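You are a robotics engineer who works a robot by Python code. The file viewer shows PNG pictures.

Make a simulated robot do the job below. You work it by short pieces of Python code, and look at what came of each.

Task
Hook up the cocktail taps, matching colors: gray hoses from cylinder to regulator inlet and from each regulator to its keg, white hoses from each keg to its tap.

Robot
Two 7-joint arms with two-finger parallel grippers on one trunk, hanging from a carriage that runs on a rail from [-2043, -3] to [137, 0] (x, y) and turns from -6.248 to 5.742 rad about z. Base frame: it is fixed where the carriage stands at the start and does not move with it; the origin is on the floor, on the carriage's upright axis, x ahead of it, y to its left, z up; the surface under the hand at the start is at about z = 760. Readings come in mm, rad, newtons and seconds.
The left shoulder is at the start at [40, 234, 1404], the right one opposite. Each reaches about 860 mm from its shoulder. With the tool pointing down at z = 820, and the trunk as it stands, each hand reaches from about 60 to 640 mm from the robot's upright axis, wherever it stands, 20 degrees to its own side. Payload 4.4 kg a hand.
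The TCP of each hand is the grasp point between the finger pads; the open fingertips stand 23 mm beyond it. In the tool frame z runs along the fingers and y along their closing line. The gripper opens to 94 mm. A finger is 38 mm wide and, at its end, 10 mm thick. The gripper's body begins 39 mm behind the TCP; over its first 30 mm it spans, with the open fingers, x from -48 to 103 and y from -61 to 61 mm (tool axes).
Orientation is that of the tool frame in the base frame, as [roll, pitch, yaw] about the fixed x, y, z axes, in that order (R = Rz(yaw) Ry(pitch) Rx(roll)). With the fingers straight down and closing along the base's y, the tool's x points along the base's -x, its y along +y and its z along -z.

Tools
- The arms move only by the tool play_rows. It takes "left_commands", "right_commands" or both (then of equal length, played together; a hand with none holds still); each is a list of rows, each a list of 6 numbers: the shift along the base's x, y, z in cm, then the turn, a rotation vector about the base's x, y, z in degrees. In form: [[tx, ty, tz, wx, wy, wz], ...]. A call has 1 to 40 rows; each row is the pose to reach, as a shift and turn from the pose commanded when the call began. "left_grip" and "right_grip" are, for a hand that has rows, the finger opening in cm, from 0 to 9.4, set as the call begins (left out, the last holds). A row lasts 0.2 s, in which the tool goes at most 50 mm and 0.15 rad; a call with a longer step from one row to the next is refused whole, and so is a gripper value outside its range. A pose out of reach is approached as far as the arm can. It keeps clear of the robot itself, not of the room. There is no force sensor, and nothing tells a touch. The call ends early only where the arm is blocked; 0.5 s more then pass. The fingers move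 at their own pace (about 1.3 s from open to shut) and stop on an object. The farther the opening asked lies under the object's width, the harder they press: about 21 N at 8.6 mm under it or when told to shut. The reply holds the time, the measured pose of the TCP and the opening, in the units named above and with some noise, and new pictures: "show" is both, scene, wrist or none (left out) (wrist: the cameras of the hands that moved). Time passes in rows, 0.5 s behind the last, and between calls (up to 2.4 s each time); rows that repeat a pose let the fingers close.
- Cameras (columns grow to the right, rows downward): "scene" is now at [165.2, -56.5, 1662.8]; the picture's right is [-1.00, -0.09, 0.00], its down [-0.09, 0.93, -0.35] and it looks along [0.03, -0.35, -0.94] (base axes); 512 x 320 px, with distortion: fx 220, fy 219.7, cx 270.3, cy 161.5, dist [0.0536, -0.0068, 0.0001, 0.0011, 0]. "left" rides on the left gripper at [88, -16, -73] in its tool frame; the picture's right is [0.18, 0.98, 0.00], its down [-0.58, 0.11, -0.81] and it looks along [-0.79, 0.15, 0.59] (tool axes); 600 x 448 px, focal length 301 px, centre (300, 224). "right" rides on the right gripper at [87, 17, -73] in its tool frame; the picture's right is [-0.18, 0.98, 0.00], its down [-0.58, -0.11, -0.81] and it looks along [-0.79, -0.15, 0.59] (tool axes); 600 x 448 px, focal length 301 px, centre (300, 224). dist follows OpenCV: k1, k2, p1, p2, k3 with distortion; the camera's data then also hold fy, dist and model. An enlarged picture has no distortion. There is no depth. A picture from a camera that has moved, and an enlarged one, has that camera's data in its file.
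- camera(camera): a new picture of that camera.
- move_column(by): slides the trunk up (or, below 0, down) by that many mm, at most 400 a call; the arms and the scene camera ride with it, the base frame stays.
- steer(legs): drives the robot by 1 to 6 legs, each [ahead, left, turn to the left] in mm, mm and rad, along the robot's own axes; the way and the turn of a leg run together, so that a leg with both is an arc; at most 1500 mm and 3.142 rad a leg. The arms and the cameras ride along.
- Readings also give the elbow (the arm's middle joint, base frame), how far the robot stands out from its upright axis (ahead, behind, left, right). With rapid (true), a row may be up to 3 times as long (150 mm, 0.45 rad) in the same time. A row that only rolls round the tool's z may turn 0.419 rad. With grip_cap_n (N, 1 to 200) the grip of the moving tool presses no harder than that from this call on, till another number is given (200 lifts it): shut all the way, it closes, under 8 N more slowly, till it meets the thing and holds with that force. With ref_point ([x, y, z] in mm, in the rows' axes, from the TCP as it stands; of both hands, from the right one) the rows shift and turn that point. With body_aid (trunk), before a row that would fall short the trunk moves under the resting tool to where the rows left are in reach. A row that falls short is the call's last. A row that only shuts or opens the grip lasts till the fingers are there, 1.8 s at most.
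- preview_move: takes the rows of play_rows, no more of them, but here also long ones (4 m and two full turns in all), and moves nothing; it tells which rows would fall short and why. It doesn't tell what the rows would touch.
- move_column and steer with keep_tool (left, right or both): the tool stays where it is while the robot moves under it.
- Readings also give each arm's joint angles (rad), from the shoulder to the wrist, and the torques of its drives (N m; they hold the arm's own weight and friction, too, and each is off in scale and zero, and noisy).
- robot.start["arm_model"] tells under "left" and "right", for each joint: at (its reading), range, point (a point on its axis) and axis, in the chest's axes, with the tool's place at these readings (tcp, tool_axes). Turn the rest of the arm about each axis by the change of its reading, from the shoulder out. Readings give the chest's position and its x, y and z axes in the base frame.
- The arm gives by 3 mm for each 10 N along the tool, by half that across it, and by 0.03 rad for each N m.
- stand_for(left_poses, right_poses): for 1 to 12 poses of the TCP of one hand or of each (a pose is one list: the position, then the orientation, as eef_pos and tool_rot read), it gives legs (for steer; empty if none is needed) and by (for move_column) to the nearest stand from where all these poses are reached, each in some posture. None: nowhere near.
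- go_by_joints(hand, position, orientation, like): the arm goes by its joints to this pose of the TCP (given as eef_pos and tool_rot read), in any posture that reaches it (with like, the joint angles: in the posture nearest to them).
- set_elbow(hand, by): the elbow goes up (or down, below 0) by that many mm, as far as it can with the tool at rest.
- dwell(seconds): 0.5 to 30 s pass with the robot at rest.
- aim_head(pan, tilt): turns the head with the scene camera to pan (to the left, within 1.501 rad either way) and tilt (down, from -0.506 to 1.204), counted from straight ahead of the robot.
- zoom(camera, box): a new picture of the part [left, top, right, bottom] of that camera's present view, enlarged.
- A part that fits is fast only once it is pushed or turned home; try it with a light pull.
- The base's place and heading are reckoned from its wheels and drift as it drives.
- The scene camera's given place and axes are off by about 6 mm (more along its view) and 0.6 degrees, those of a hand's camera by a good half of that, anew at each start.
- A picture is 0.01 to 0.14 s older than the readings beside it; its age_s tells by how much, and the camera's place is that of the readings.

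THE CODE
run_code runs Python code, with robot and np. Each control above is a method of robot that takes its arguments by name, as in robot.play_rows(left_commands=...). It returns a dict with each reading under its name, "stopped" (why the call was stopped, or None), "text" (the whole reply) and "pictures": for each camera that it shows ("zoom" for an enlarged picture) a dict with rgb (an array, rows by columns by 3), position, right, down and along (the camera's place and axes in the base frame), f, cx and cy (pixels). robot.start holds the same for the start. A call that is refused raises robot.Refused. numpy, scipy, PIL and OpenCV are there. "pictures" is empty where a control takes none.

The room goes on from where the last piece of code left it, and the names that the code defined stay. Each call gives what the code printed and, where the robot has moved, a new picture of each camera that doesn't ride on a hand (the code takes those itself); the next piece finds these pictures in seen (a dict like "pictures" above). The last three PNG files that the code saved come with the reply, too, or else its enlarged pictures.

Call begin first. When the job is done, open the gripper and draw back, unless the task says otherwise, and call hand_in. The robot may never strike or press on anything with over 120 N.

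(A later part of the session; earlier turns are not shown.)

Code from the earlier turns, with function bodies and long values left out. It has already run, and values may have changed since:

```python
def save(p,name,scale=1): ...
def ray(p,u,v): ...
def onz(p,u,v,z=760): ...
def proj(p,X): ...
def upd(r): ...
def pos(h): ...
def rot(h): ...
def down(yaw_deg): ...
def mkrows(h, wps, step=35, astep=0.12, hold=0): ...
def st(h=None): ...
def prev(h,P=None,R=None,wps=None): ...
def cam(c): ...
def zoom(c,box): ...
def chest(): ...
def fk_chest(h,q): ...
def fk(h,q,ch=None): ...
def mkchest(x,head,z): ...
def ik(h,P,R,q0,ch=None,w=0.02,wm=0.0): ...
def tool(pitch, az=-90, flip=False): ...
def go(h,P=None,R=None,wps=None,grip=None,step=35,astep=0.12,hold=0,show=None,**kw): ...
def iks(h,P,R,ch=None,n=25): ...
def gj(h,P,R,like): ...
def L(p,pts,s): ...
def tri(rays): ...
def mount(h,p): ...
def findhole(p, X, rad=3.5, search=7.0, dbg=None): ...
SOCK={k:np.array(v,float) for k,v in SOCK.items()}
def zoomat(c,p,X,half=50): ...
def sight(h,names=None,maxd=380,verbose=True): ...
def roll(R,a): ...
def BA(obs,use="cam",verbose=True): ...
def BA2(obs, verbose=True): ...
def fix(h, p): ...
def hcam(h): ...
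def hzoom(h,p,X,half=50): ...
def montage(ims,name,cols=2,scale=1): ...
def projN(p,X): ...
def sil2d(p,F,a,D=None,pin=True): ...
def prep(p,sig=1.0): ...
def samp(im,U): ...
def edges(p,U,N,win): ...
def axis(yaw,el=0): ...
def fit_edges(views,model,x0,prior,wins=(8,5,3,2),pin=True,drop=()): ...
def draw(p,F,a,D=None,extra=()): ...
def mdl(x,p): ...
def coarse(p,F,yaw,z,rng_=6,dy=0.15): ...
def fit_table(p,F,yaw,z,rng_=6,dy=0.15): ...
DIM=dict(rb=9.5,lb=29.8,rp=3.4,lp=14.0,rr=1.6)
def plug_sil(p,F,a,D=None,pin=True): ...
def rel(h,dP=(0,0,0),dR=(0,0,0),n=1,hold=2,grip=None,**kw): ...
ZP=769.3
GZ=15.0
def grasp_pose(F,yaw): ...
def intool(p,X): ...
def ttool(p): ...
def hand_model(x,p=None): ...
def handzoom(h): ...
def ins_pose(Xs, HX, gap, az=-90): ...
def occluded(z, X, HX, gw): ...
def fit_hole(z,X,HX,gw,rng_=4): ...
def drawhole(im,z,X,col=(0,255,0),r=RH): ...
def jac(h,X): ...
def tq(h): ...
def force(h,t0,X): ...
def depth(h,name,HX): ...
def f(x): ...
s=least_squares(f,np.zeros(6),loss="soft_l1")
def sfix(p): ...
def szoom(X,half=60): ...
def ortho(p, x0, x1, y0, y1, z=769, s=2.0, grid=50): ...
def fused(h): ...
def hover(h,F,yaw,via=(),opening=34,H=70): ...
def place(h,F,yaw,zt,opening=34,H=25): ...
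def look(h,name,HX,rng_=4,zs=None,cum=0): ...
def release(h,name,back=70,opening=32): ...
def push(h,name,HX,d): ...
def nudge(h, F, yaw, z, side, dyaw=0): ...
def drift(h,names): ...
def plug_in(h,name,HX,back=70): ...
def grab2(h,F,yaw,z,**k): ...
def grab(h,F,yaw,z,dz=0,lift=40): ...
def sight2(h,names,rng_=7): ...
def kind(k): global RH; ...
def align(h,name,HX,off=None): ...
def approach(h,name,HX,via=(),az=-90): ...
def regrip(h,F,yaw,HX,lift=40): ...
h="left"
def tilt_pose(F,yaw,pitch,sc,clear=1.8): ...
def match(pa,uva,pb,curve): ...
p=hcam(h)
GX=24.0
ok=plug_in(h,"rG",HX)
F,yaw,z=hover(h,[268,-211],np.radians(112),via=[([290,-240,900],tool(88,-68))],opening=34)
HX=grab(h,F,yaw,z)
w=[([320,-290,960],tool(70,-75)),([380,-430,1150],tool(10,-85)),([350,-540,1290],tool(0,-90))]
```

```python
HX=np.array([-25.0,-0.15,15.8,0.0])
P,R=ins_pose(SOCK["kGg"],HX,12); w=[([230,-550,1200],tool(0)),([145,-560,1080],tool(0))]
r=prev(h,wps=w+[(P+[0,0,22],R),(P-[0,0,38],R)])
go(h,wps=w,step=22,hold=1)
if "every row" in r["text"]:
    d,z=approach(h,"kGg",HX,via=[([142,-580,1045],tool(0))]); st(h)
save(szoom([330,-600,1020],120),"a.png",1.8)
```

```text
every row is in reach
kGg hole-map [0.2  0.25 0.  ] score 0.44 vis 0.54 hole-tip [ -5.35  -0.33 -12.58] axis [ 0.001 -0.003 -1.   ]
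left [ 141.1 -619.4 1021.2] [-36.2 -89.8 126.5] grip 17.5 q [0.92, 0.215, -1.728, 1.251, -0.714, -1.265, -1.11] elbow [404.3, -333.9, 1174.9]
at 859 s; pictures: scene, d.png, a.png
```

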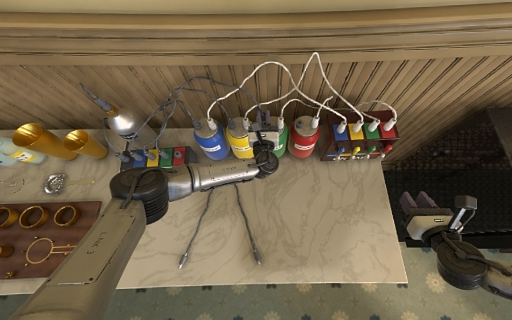

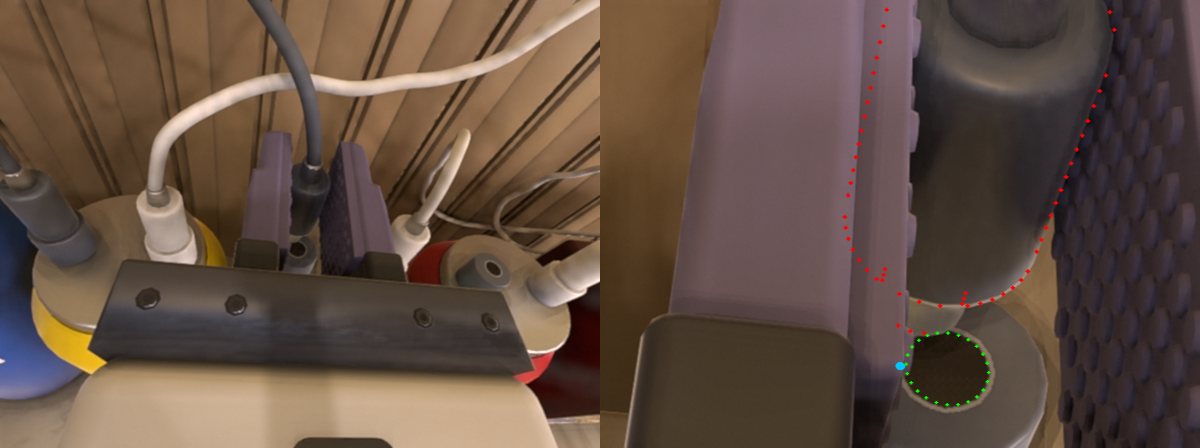

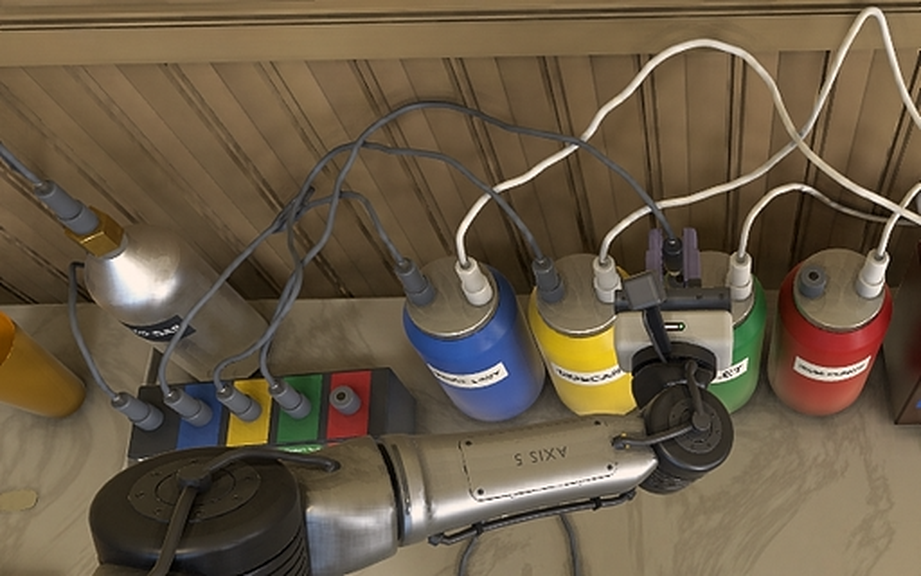

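```python
ok=plug_in(h,"kGg",HX)
if ok:
    go(h,wps=[([180,-430,1060],tool(5,-90)),([400,-300,1010],tool(55,-100))],hold=0)
    F,yaw,z=hover(h,[446,-176],np.radians(72),via=[([440,-205,900],tool(88,-108))],opening=34); st(h)
```

```text
kGg hole-map [0.2  0.25 0.  ] score 0.44 vis 0.54 hole-tip [ -5.35  -0.33 -12.58] axis [ 0.001 -0.003 -1.   ]
kGg hole-map [0.35 0.15 0.  ] score 0.42 vis 0.56 hole-tip [-5.42  0.83 -7.39] axis [ 0.002 -0.002 -1.   ]
kGg hole-map [ 0.55 -0.4   0.  ] score 0.47 vis 0.35 hole-tip [-3.12 -0.72 -6.05] axis [ 0.002 -0.003 -1.   ]
kGg hole-map [ 0.4  -0.45  0.  ] score 0.32 vis 0.25 hole-tip [-0.04  1.18 -4.18] axis [ 0.003 -0.003 -1.   ]
depth:force 0.1:-0 1.2:6 4.7:3 6.5:3 7.9:4 7.6:8 9.5:11 9.9:13 13.6:10 14.0:12 14.4:16 last F [ 1.8  3.7 16.4]
pull 13.2:7 13.2:-3 13.9:-7 held
plug [ 447.7 -175.8  769.3] yaw 71.7 e 0.47 in tool [-23.6   0.2  38.1] | free [ 448.01 -173.88  767.52    1.26   -0.  ]
left [ 440.6 -198.   807.6] [-179.9    0.1 -107.8] grip 33.7 q [0.785, 0.958, -2.164, 1.862, 0.391, -0.768, -1.822] elbow [643.0, -199.2, 1223.3]
at 879 s; pictures: scene, b.png, c.png, a.png
```

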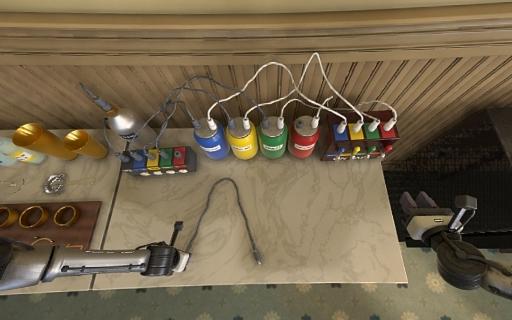

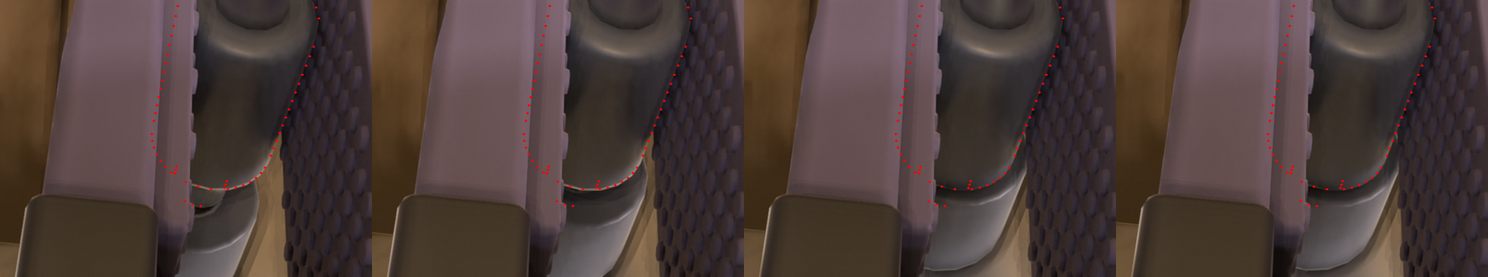

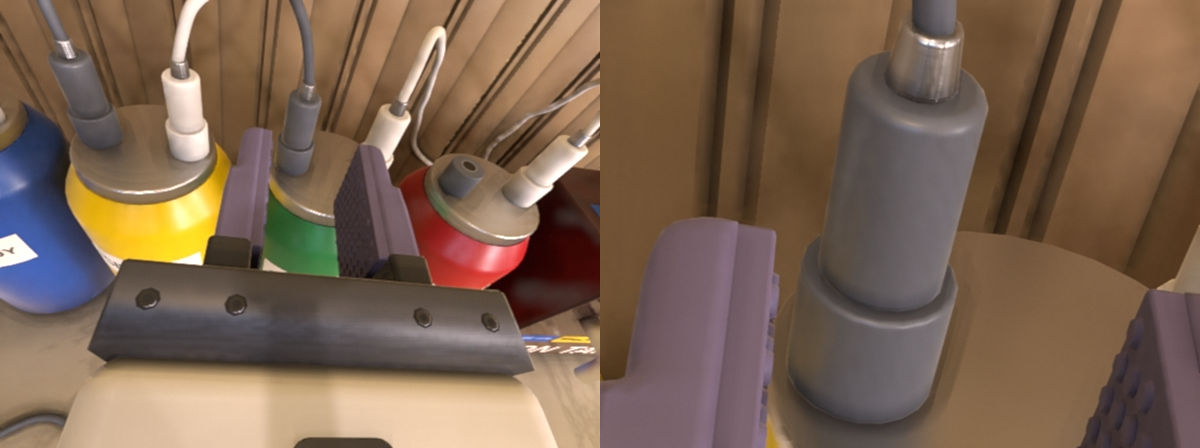

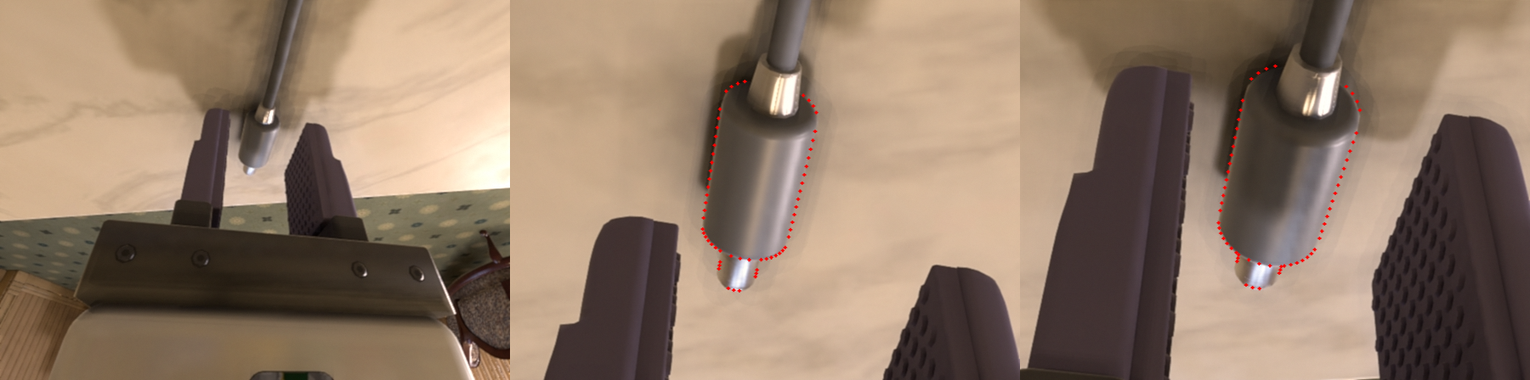

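```python
HX=grab(h,F,yaw,z)
HX[2]=(HX[2]+15.6)/2; HX[1]=-0.12
w=[([470,-250,940],tool(70,-108)),([500,-400,980],tool(0,-100)),([490,-480,965],tool(0,-96))]; _=prev(h,wps=w)
go(h,wps=w,step=25,hold=1); print(HX)
```

```text
down: tcp z 783.9 F [ 0.2 -0.1  0.9] expected in tool [-23.7   0.3  14.6]
in hand [-24.627   0.132  16.081  -0.001] 0.11 lifted [-24.756   0.158  16.103  -0.001] 0.18 grip 17.5
every row is in reach
!! off target [3.6 1.3 1.6] 
[-24.69155852  -0.12        15.84600724  -0.00105553]
at 889 s; pictures: scene, b.png
```

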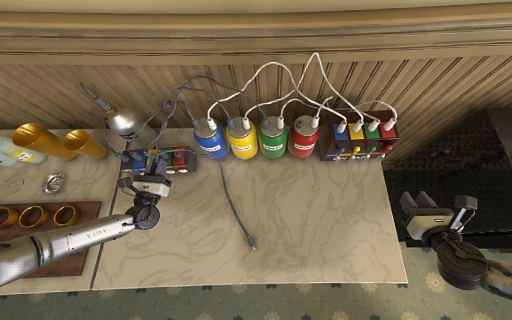

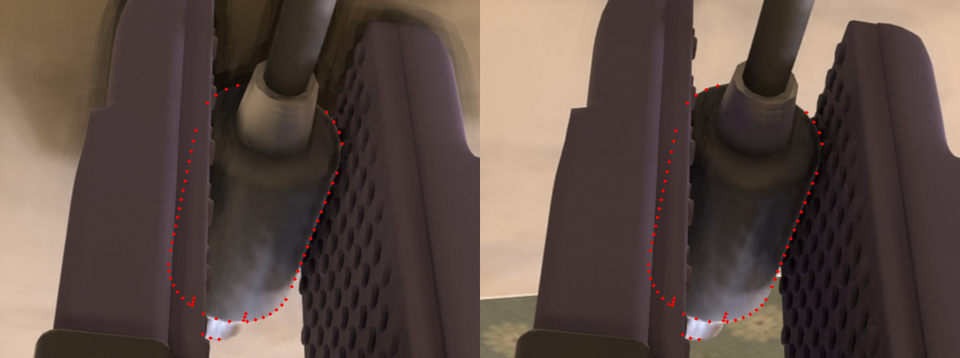

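```python
HX[0]=-24.4
d,z=approach(h,"rR",HX,via=[([488,-520,952],tool(0,-94))],az=-94); st(h)
```

```text
rR hole-map [-0.5  -1.15  0.  ] score 0.45 vis 0.54 hole-tip [ -5.61  -1.07 -13.31] axis [ 0.002 -0.004 -1.   ]
left [ 486.7 -551.   922.1] [-30.3 -89.8 116.3] grip 17.5 q [0.691, 0.796, -1.7, 1.211, -1.293, -1.038, -0.443] elbow [600.1, -222.0, 1180.0]
at 891 s; pictures: scene, d.png
```

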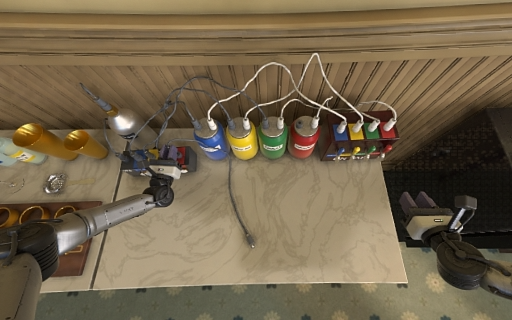

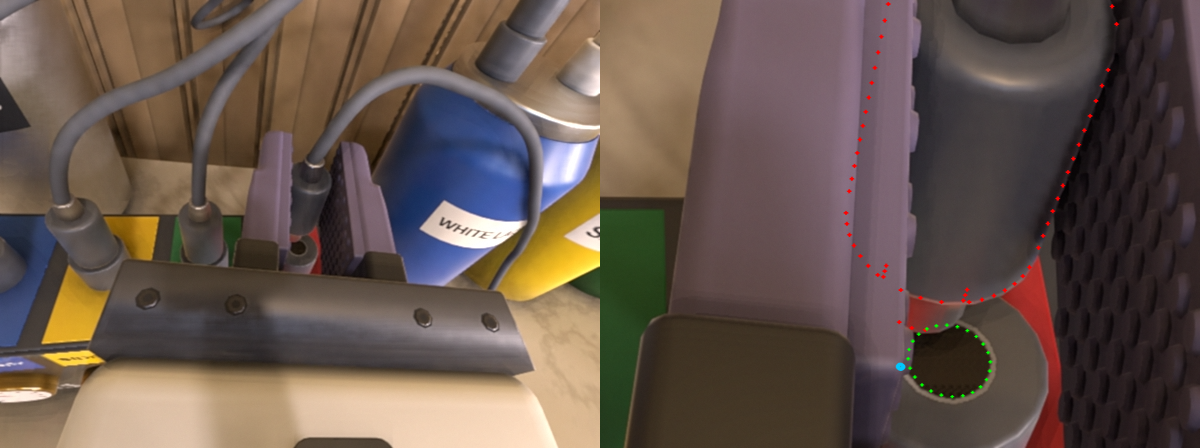

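```python
ok=plug_in(h,"rR",HX)
if ok:
    go(h,wps=[([520,-400,980],tool(10,-92)),([640,-280,1100],tool(30))],hold=1); st(h)
    z=szoom([230,-340,769],100); save({"rgb":ortho(z,0,480,-600,-130,s=2.0)},"d.png")
```

```text
rR hole-map [-0.55 -1.05  0.  ] score 0.46 vis 0.54 hole-tip [ -5.66  -1.02 -13.31] axis [ 0.002 -0.004 -1.   ]
rR hole-map [-1.3 -0.7  0. ] score 0.43 vis 0.54 hole-tip [-4.97  1.27 -7.11] axis [ 0.001  0.006 -1.   ]
rR hole-map [-1.  -0.5  0. ] score 0.42 vis 0.35 hole-tip [-2.52  0.12 -6.03] axis [ 0.002  0.005 -1.   ]
rR hole-map [-1.55 -1.    0.  ] score 0.33 vis 0.27 hole-tip [-0.39  0.24 -4.38] axis [ 0.002  0.005 -1.   ]
depth:force 1.5:-0 3.8:1 5.9:3 7.2:3 9.3:5 10.6:10 11.1:11 13.7:9 15.0:9 15.2:11 15.2:16 last F [-1.6  3.  15.6]
pull 15.1:7 14.8:-4 held
left [ 639.4 -277.9 1102.8] [179.9 -59.9 -89.7] grip 31.7 q [0.641, 1.852, -1.763, 2.199, -1.124, -0.667, -0.599] elbow [721.4, 5.0, 1463.1]
at 907 s; pictures: scene, b.png, c.png, d.png
```

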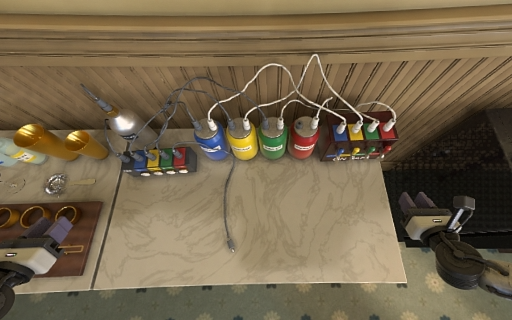

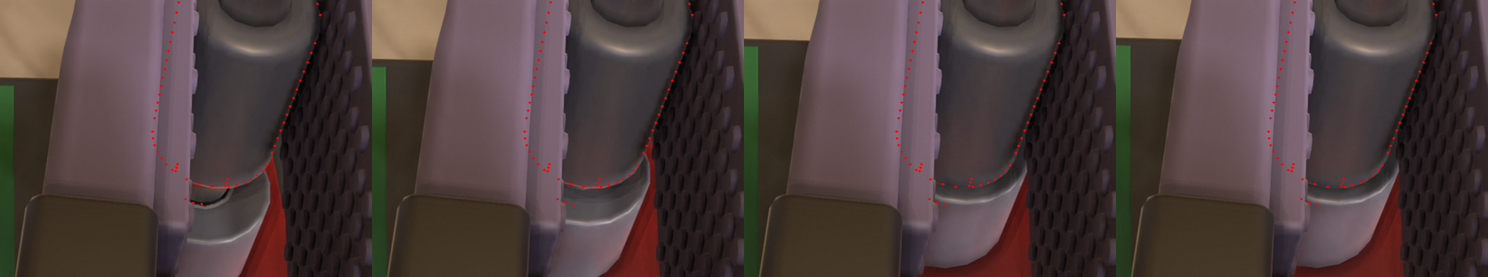

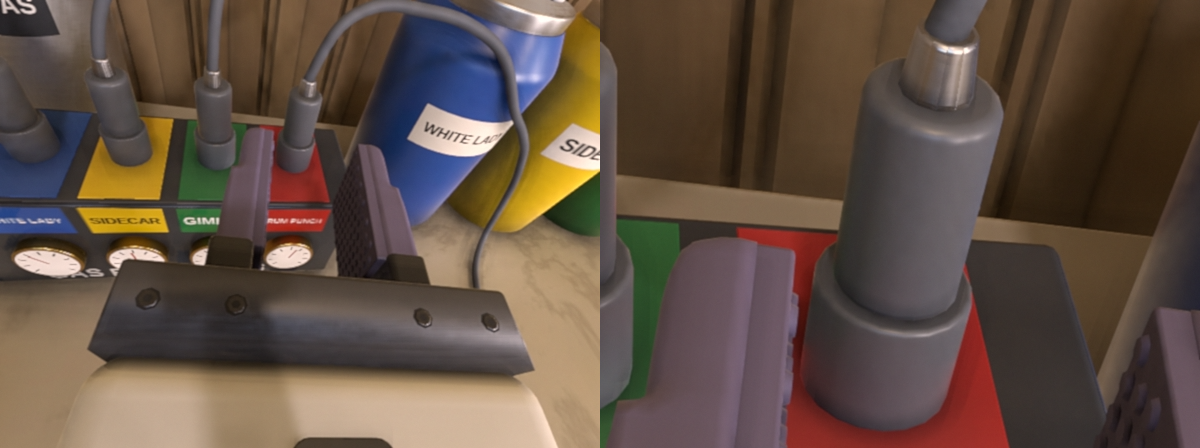

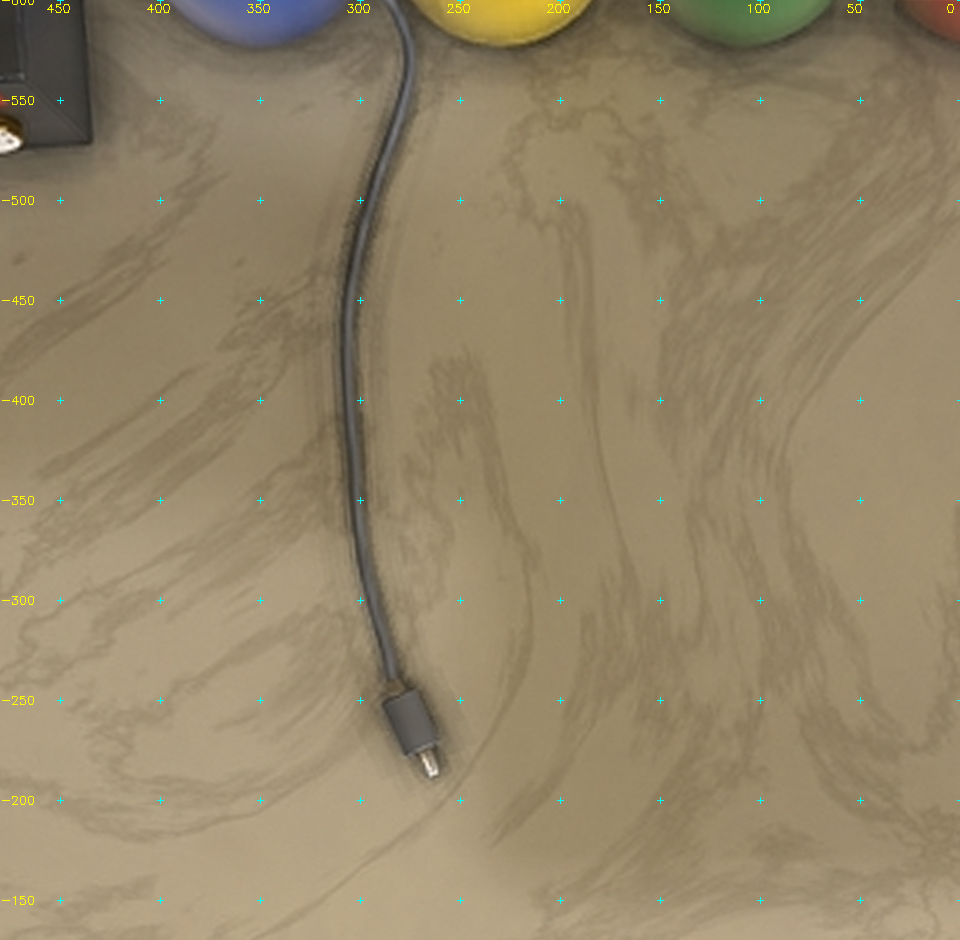

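```python
h="right"; st(h)
F=np.array([268,-225,ZP]); yaw=np.radians(112); P,R=grasp_pose(F,yaw)
via=[([50,-330,1020],tool(50,-75)),([250,-270,920],tool(85,-68))]
r=prev(h,wps=via+[(P,R)])
if "every row" in r["text"]:
    F,yaw,z=hover(h,F,yaw,via=via,opening=34); st(h)
    assert abs(intool(z,F)[1])<3
    HX=grab(h,F,yaw,z)
```

```text
right [-260.8 -330.9 1059.2] [-180.   -59.9  -89.8] grip 31.6 q [0.545, 1.466, -1.593, 2.311, -0.663, -0.951, -1.154] elbow [-482.5, -69.0, 1346.2]
every row is in reach
plug [ 269.  -224.   769.3] yaw 114.8 e 0.45 in tool [-23.3   0.5  37.3] | free [ 268.7  -222.43  767.52    1.99   -0.03]
right [ 280.  -243.8  805.9] [180.    0.2 -65.6] grip 33.6 q [0.489, -0.164, -1.653, 1.129, 0.527, -1.292, -2.073] elbow [-21.5, -205.9, 1084.8]
down: tcp z 783.8 F [-0.4 -0.6  2.4] expected in tool [-23.8   0.9  14.5]
in hand [-24.09   -0.078  15.464   0.001] 0.11 lifted [-24.361  -0.093  15.584   0.002] 0.10 grip 17.5
at 918 s; pictures: scene, a.png, b.png
```

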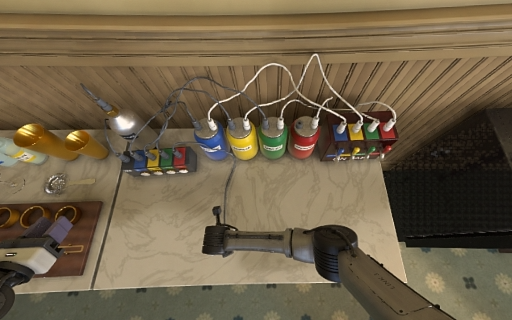

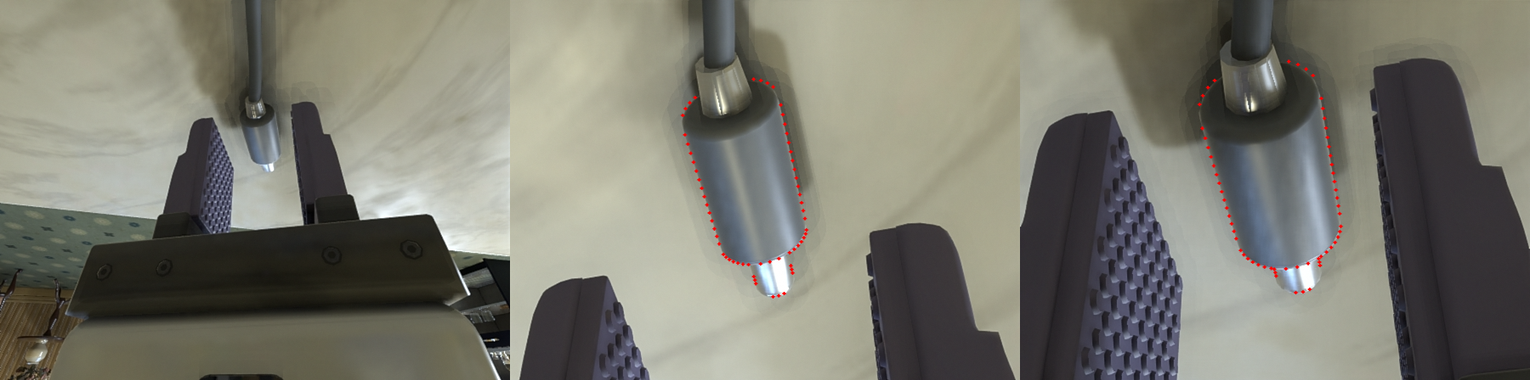

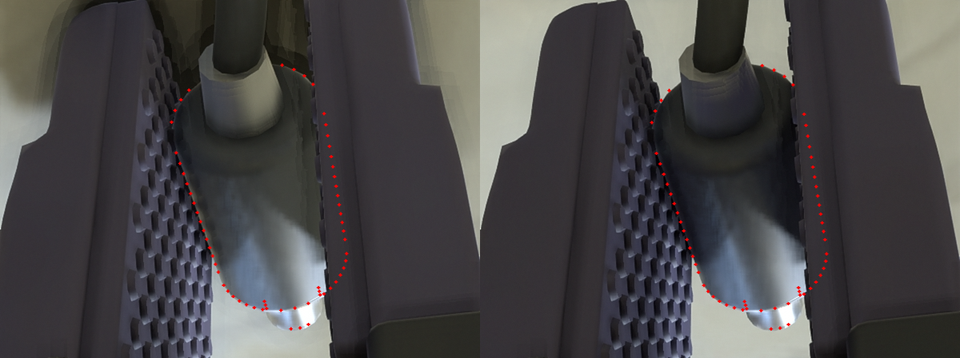

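```python
h="right"
w=[([250,-330,950],tool(70,-72)),([200,-470,1150],tool(10,-85)),([60,-560,1100],tool(0))]
print(prev(h,wps=w))
print(HX, SOCK["kRg"])
```

```text
every row is in reach
{'stopped': None, 'text': 'every row is in reach', 'every row is in reach': '', 'pictures': {}}
[-24.22542322  -0.08547622  15.524187     0.00119558] [  13.61748521 -635.7799588   969.64796205]
at 918 s; pictures: scene
```

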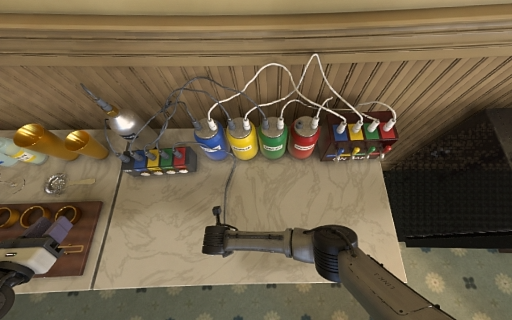

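```python
go(h,wps=w,step=25,hold=2)
p=hcam(h); s=szoom([150,-600,1000],350)
montage([p,s],"e.png")
```

```text
Traceback (most recent call last):
  File "code138", line 2, in <module>
    p=hcam(h); s=szoom([150,-600,1000],350)
                 ~~~~~^^^^^^^^^^^^^^^^^^^^^
  File "code35", line 15, in szoom
    ps=sfix(cam("scene")); return sfix(zoomat("scene",ps,X,half))
                                       ~~~~~~^^^^^^^^^^^^^^^^^^^
  File "code15", line 17, in zoomat
    return zoom(c,[round(u-half),round(v-hv),round(u+half),round(v+hv)])
  File "code5", line 45, in zoom
    r=robot.zoom(camera=c,box=[int(b) for b in box]); return r["pictures"]["zoom"]
Refused: -188 is not a number from 0 to 512
at 923 s; pictures: scene
```

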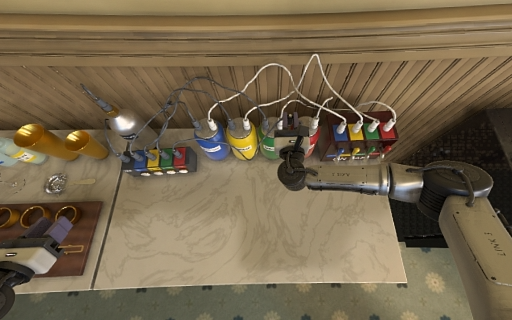

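```python
p=hcam(h); s=szoom([150,-600,1000],100)
save(p,"e.png",1.5); save(s,"f.png",1.5)
print(st())
```

```text
left [ 639.8 -277.8 1102.6] [179.9 -59.9 -89.7] grip 31.7 q [0.641, 1.852, -1.763, 2.199, -1.122, -0.667, -0.599] elbow [721.4, 5.0, 1463.1]
right [  61.3 -560.7 1100.7] [132.1 -89.7 -42.1] grip 17.5 q [0.976, 0.422, -1.716, 1.724, -0.656, -1.422, -1.306] elbow [-239.8, -330.2, 1206.6]
None
at 923 s; pictures: e.png, f.png
```

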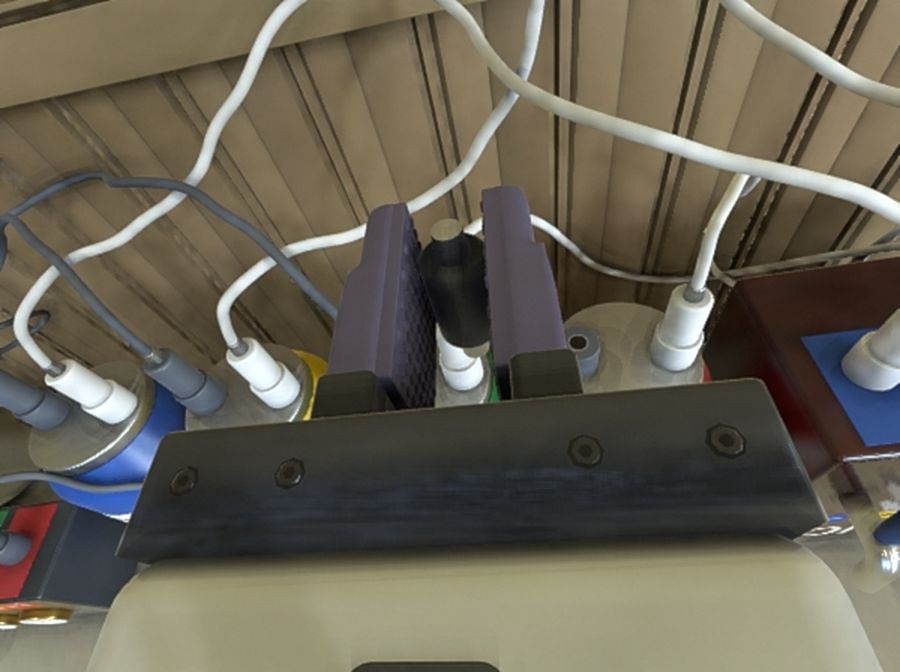

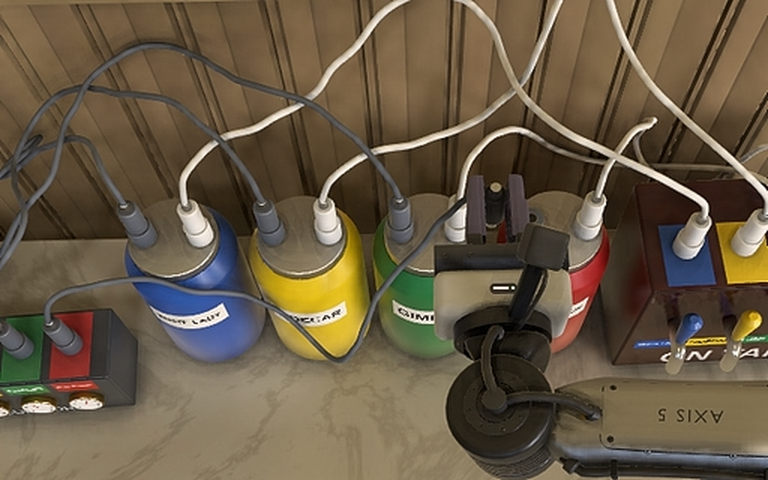

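```python
a=zoom("right",[230,100,390,260]); 
b=szoom([60,-580,1090],28)
save(a,"e.png",1.3); save(b,"f.png",1.5)
```

```text
at 923 s; pictures: e.png, f.png
```

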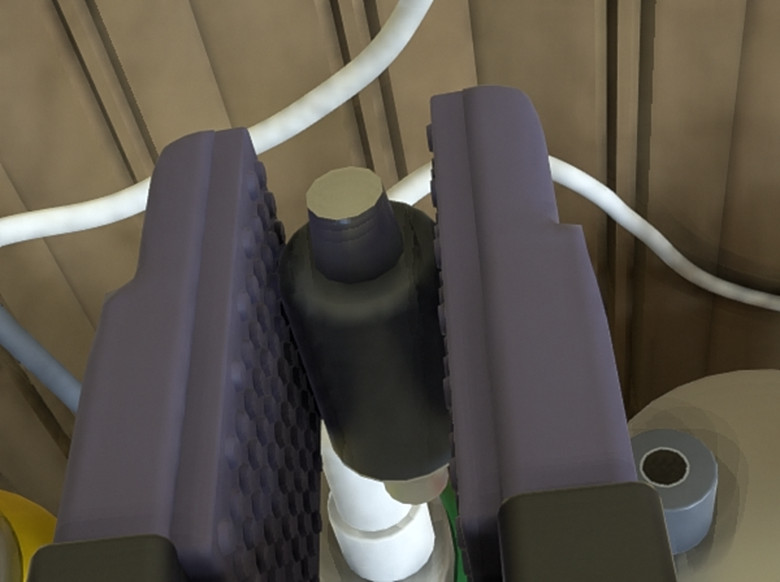

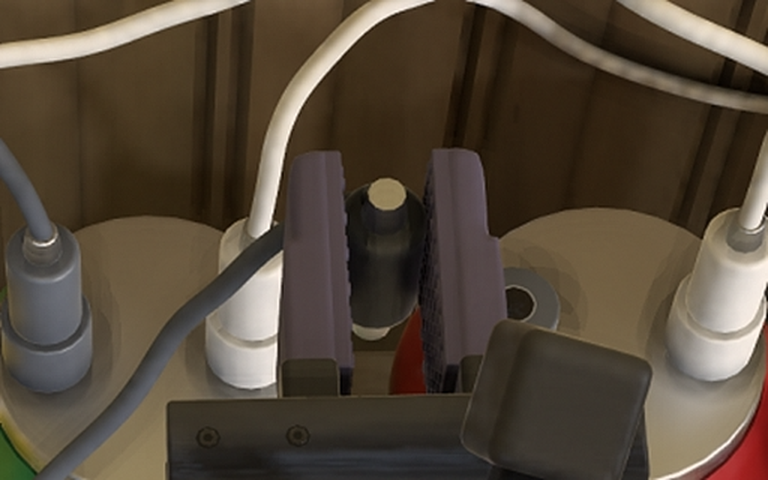

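```python
print(DIM)
import os,time
print(sorted([(round(time.time()-os.path.getmtime(f)),f) for f in os.listdir('.') if f.endswith('.png')])[:12], os.getcwd())
```

```text
{'rb': 9.5, 'lb': 29.8, 'rp': 4.3, 'lp': 14.0, 'rr': 1.6}
[(27, 'f.png'), (28, 'e.png'), (92, 'b.png'), (101, 'a.png'), (123, 'd.png'), (127, 'c.png'), (4560, 'z.png'), (4562, 'right.png'), (4563, 'left.png')] /workdir/runs/start0
at 923 s; pictures: none, as the robot has not moved
```

View /workdir/runs/start0/a.png

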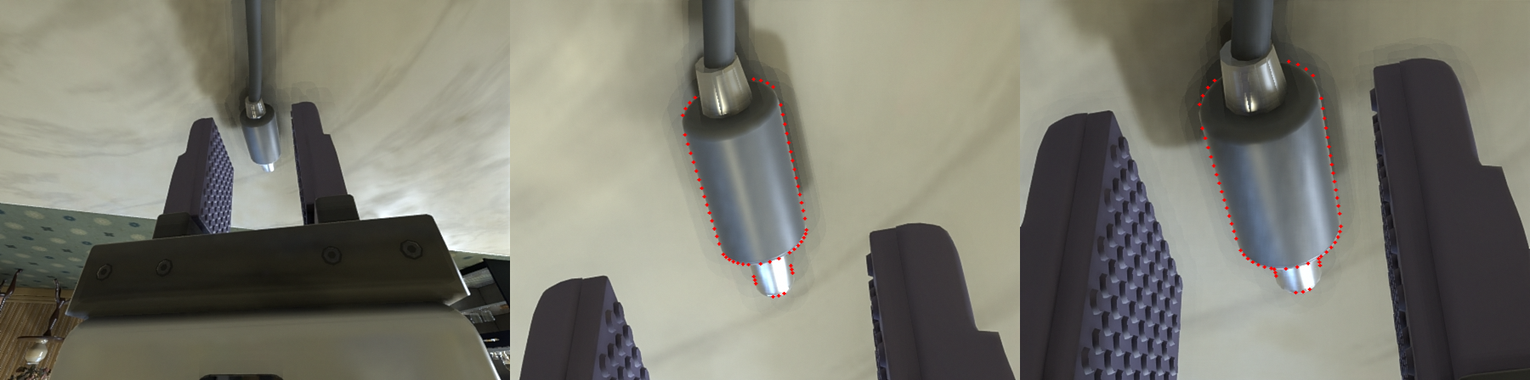

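View /workdir/runs/start0/b.png

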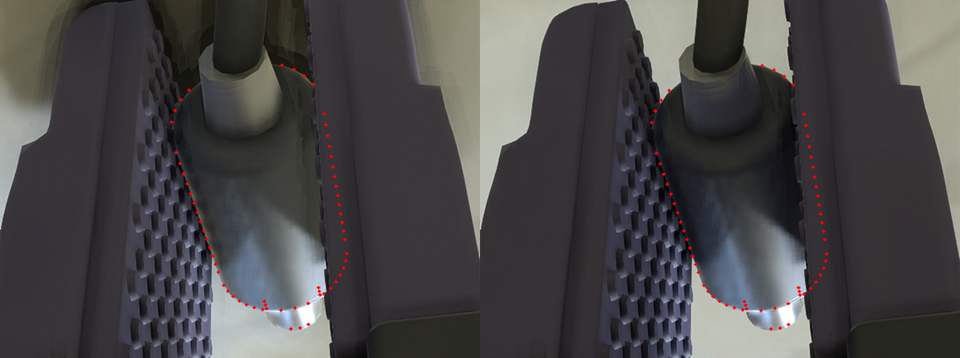

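```python
wl=[([560,-330,1180],tool(0,-125)),([470,-420,1230],tool(-20,-160))]
print(prev("left",wps=wl)["text"])
```

```text
every row is in reach
every row is in reach
at 923 s; pictures: scene
```

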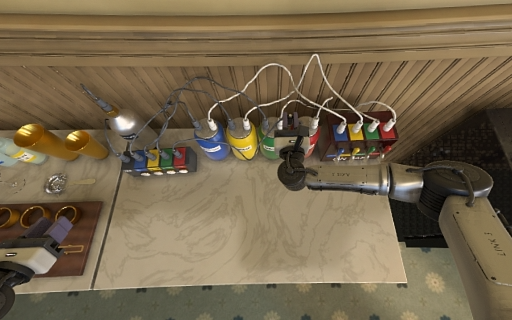

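```python
go("left",wps=wl,step=30,hold=2)
p=hcam("left"); z=hzoom("left",p,[70,-575,1085],60)
save(p,"e.png",1.5); save(z,"f.png",1.5)
```

```text
at 927 s; pictures: scene, e.png, f.png
```

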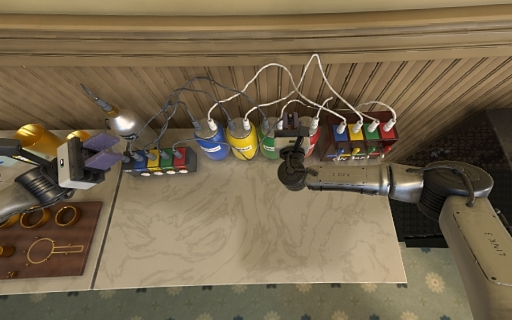

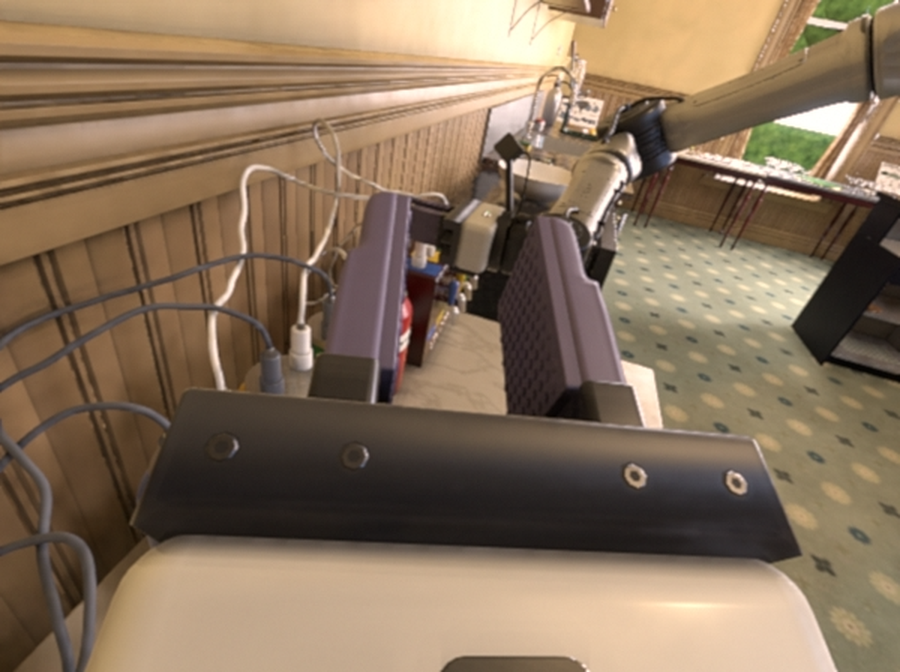

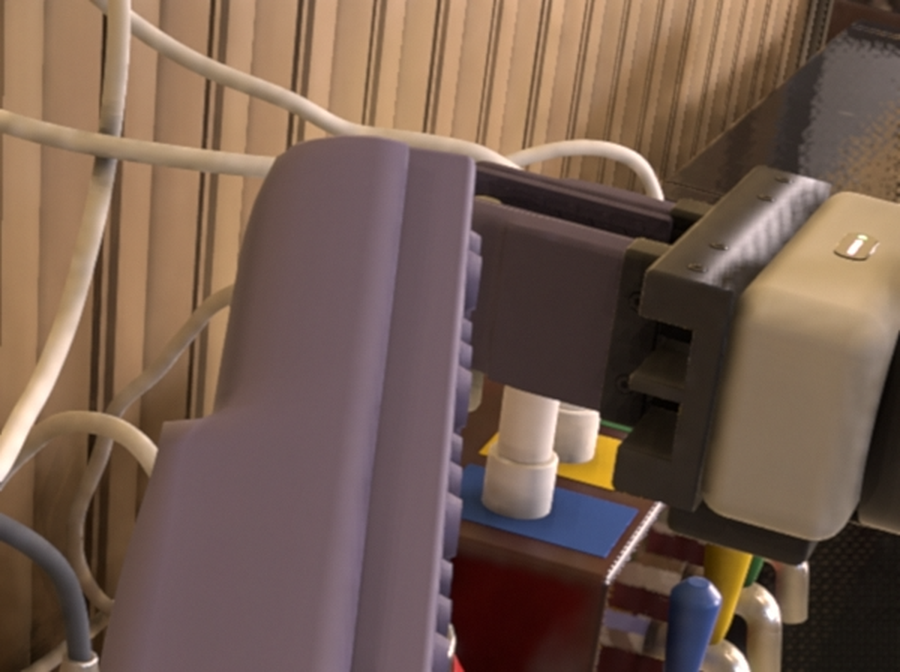

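```python
go("left",[400,-480,1220],tool(-15,-165),grip=94,step=25,hold=5)
p=hcam("left"); z=hzoom("left",p,[75,-575,1075],70)
save(p,"e.png",1.5); save(z,"f.png",1.5)
```

```text
at 928 s; pictures: scene, e.png, f.png
```

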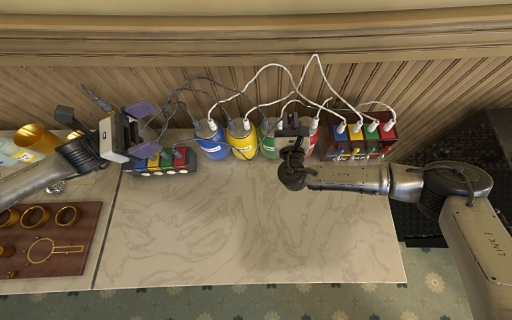

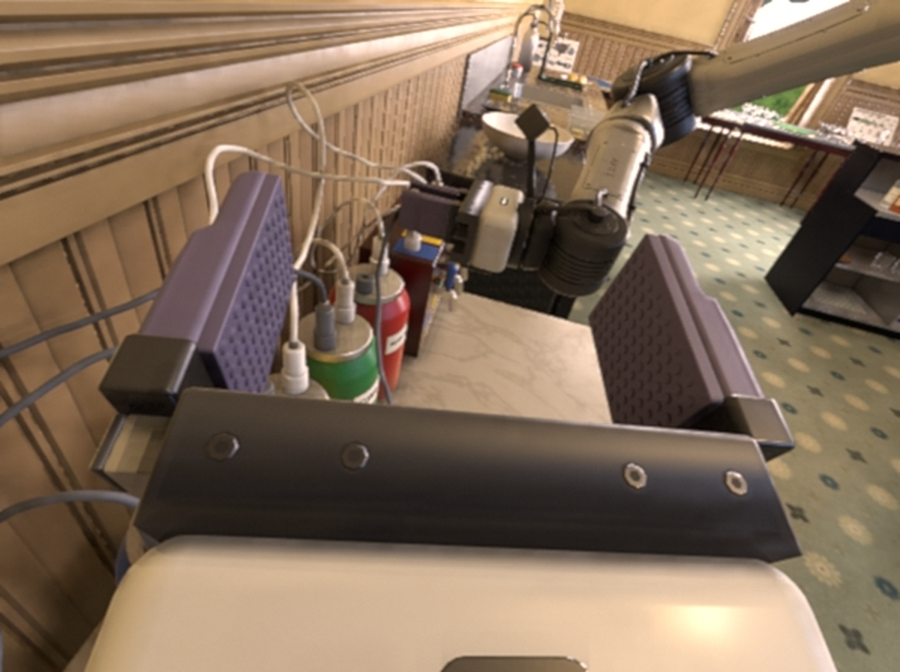

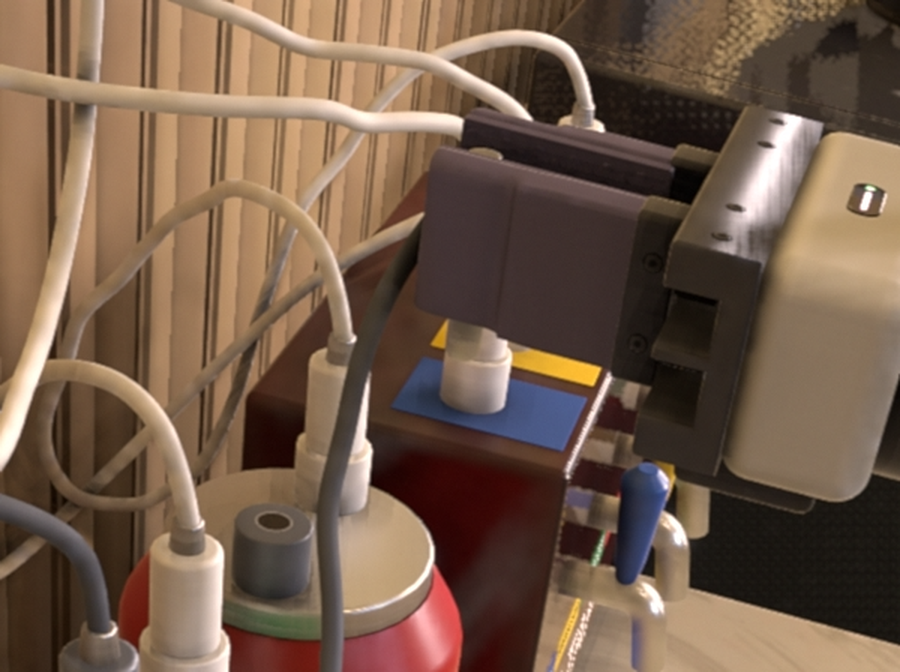

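```python
print({k:v.round(0) for k,v in SOCK.items()})
w2=[([90,-500,1120],tool(10,-85)),([130,-430,1120],tool(45,-60))]
print(prev(h,wps=w2)["text"])
go("left",[470,-470,1220],tool(-12,-172),step=25,hold=0)
go(h,wps=w2,step=20,hold=3)
p=hcam("left"); z=hzoom("left",p,pos(h)+[10,-10,-30],80); q=hcam(h)
montage([p,z],"e.png"); save(q,"f.png",1.3)
```

```text
{'rIN': array([ 679., -554.,  870.]), 'rB': array([ 629., -557.,  870.]), 'rY': array([ 579., -561.,  870.]), 'rG': array([ 530., -564.,  870.]), 'rR': array([ 480., -567.,  870.]), 'kBg': array([ 379., -635.,  970.]), 'kBw': array([ 325., -635.,  970.]), 'kYg': array([ 257., -635.,  970.]), 'kYw': array([ 203., -635.,  970.]), 'kGg': array([ 135., -635.,  970.]), 'kGw': array([  81., -636.,  970.]), 'kRg': array([  14., -636.,  970.]), 'kRw': array([ -40., -636.,  970.]), 'tB': array([-132., -613.,  969.]), 'tY': array([-187., -614.,  969.]), 'tG': array([-242., -616.,  969.]), 'tR': array([-297., -618.,  969.]), 'cyl': array([ 668., -678., 1031.])}
every row is in reach
every row is in reach
at 932 s; pictures: scene, e.png, f.png
```

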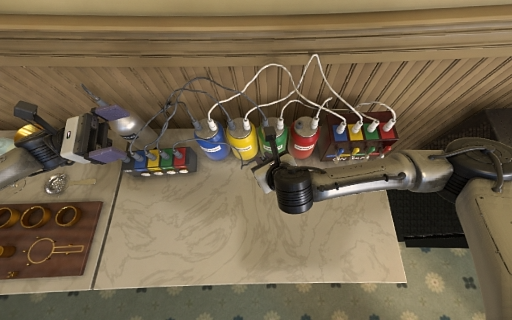

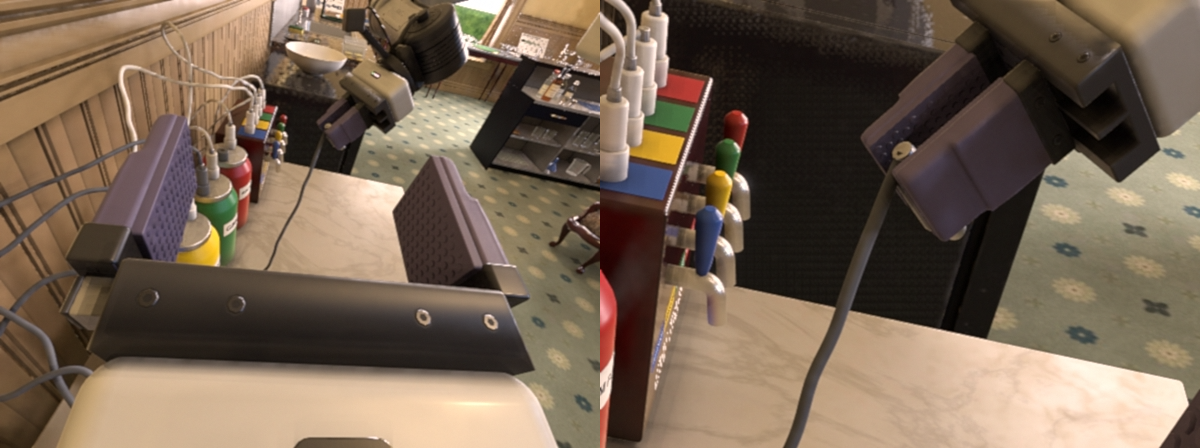

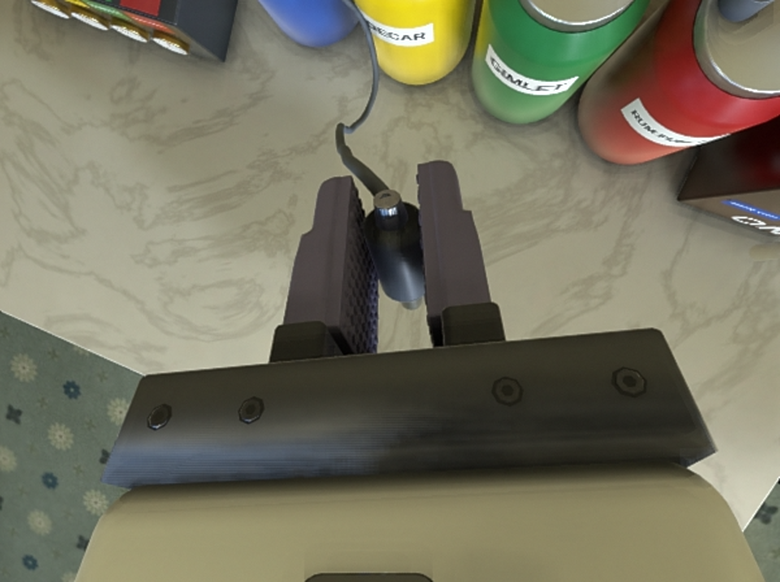

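```python
w3=[([120,-440,1020],tool(80,-35)),([90,-460,900],tool(90,-12))]
print(prev(h,wps=w3)["text"])
print(ZP,GZ,GX)
go(h,wps=w3,step=20,hold=3)
p=hcam("left"); q=hcam(h); s=szoom([250,-520,880],90)
montage([q,s],"e.png"); print(st())
```

```text
right hand would fall short: row 10 (row 10: joint 7 at its end (1 is at the shoulder); short by 10.0 mm and 0.035 rad; another posture of the arm reaches the last pose; with body_aid the robot looks for a place from which the rows are in reach)
right hand would fall short: row 10 (row 10: joint 7 at its end (1 is at the shoulder); short by 10.0 mm and 0.035 rad; another posture of the arm reaches the last pose; with body_aid the robot looks for a place from which the rows are in reach)
769.3 15.0 24.0
!! off target [0.8 1.6 9.1] 
left [ 469.5 -470.2 1219. ] [ -0.2 -78.3   8.1] grip 94.0 q [1.086, 1.265, -1.593, 1.585, -2.869, -1.236, 0.96] elbow [701.1, -169.9, 1339.9]
right [  90.8 -458.4  909.1] [-180.    -0.5  -13.7] grip 17.5 q [1.415, 0.023, -2.461, 1.395, 1.541, -0.66, -3.023] elbow [-107.3, -406.4, 1328.0]
None
at 936 s; pictures: scene, e.png
```

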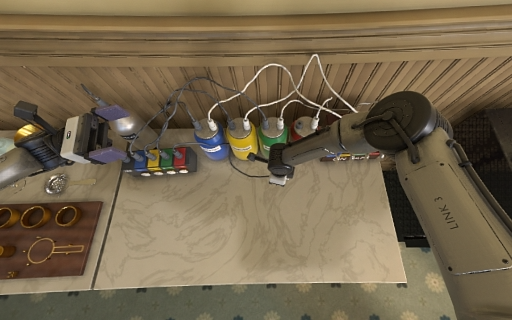

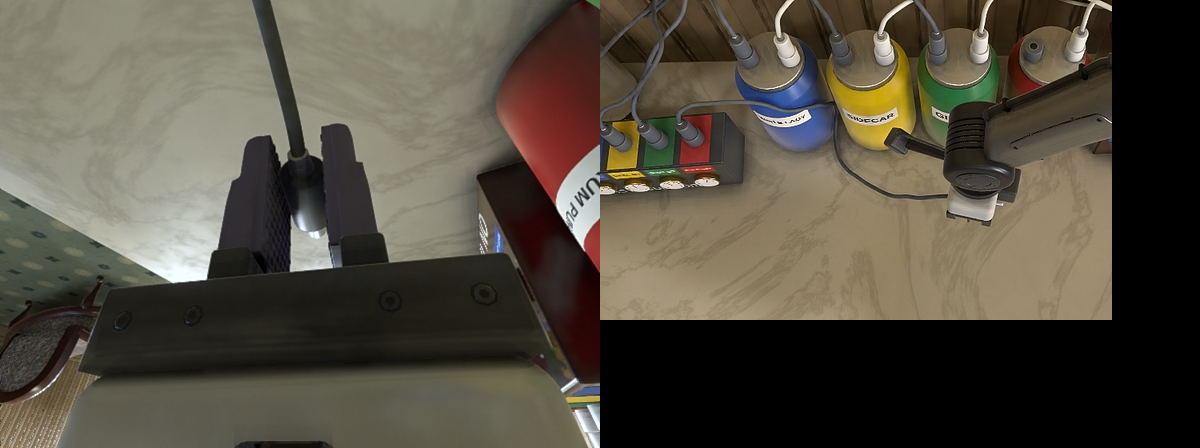

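```python
w4=[([85,-445,880],tool(90,-28)),([80,-440,800],tool(90,-28))]
r=prev(h,wps=w4+[([80,-440,785],tool(90,-28))])
if "every row" in r["text"]:
    go(h,wps=w4,step=15,hold=3)
    q=hcam(h); z=handzoom(h); t=ttool(z)
    xx,e1=fit_edges([t],hand_model,HX,[1,0.3,0.3,0.01],wins=(6,4,2),pin=False); print(xx.round(3),e1)
    s=szoom([250,-520,850],90)
    montage([q,draw(t,*hand_model(xx)),s],"e.png",3,0.85); st()
```

```text
every row is in reach
[-24.36   -0.068  15.602   0.004] 0.21089358426112317
left [ 469.7 -470.3 1219.2] [ -0.3 -78.2   8.3] grip 94.0 q [1.087, 1.267, -1.593, 1.587, -2.869, -1.234, 0.962] elbow [700.4, -169.1, 1342.2]
right [  81.  -440.4  799.8] [179.7   0.  -28.1] grip 17.5 q [1.054, 0.073, -2.243, 1.091, 1.306, -0.75, -2.911] elbow [-121.8, -353.4, 1205.8]
at 939 s; pictures: scene, e.png
```

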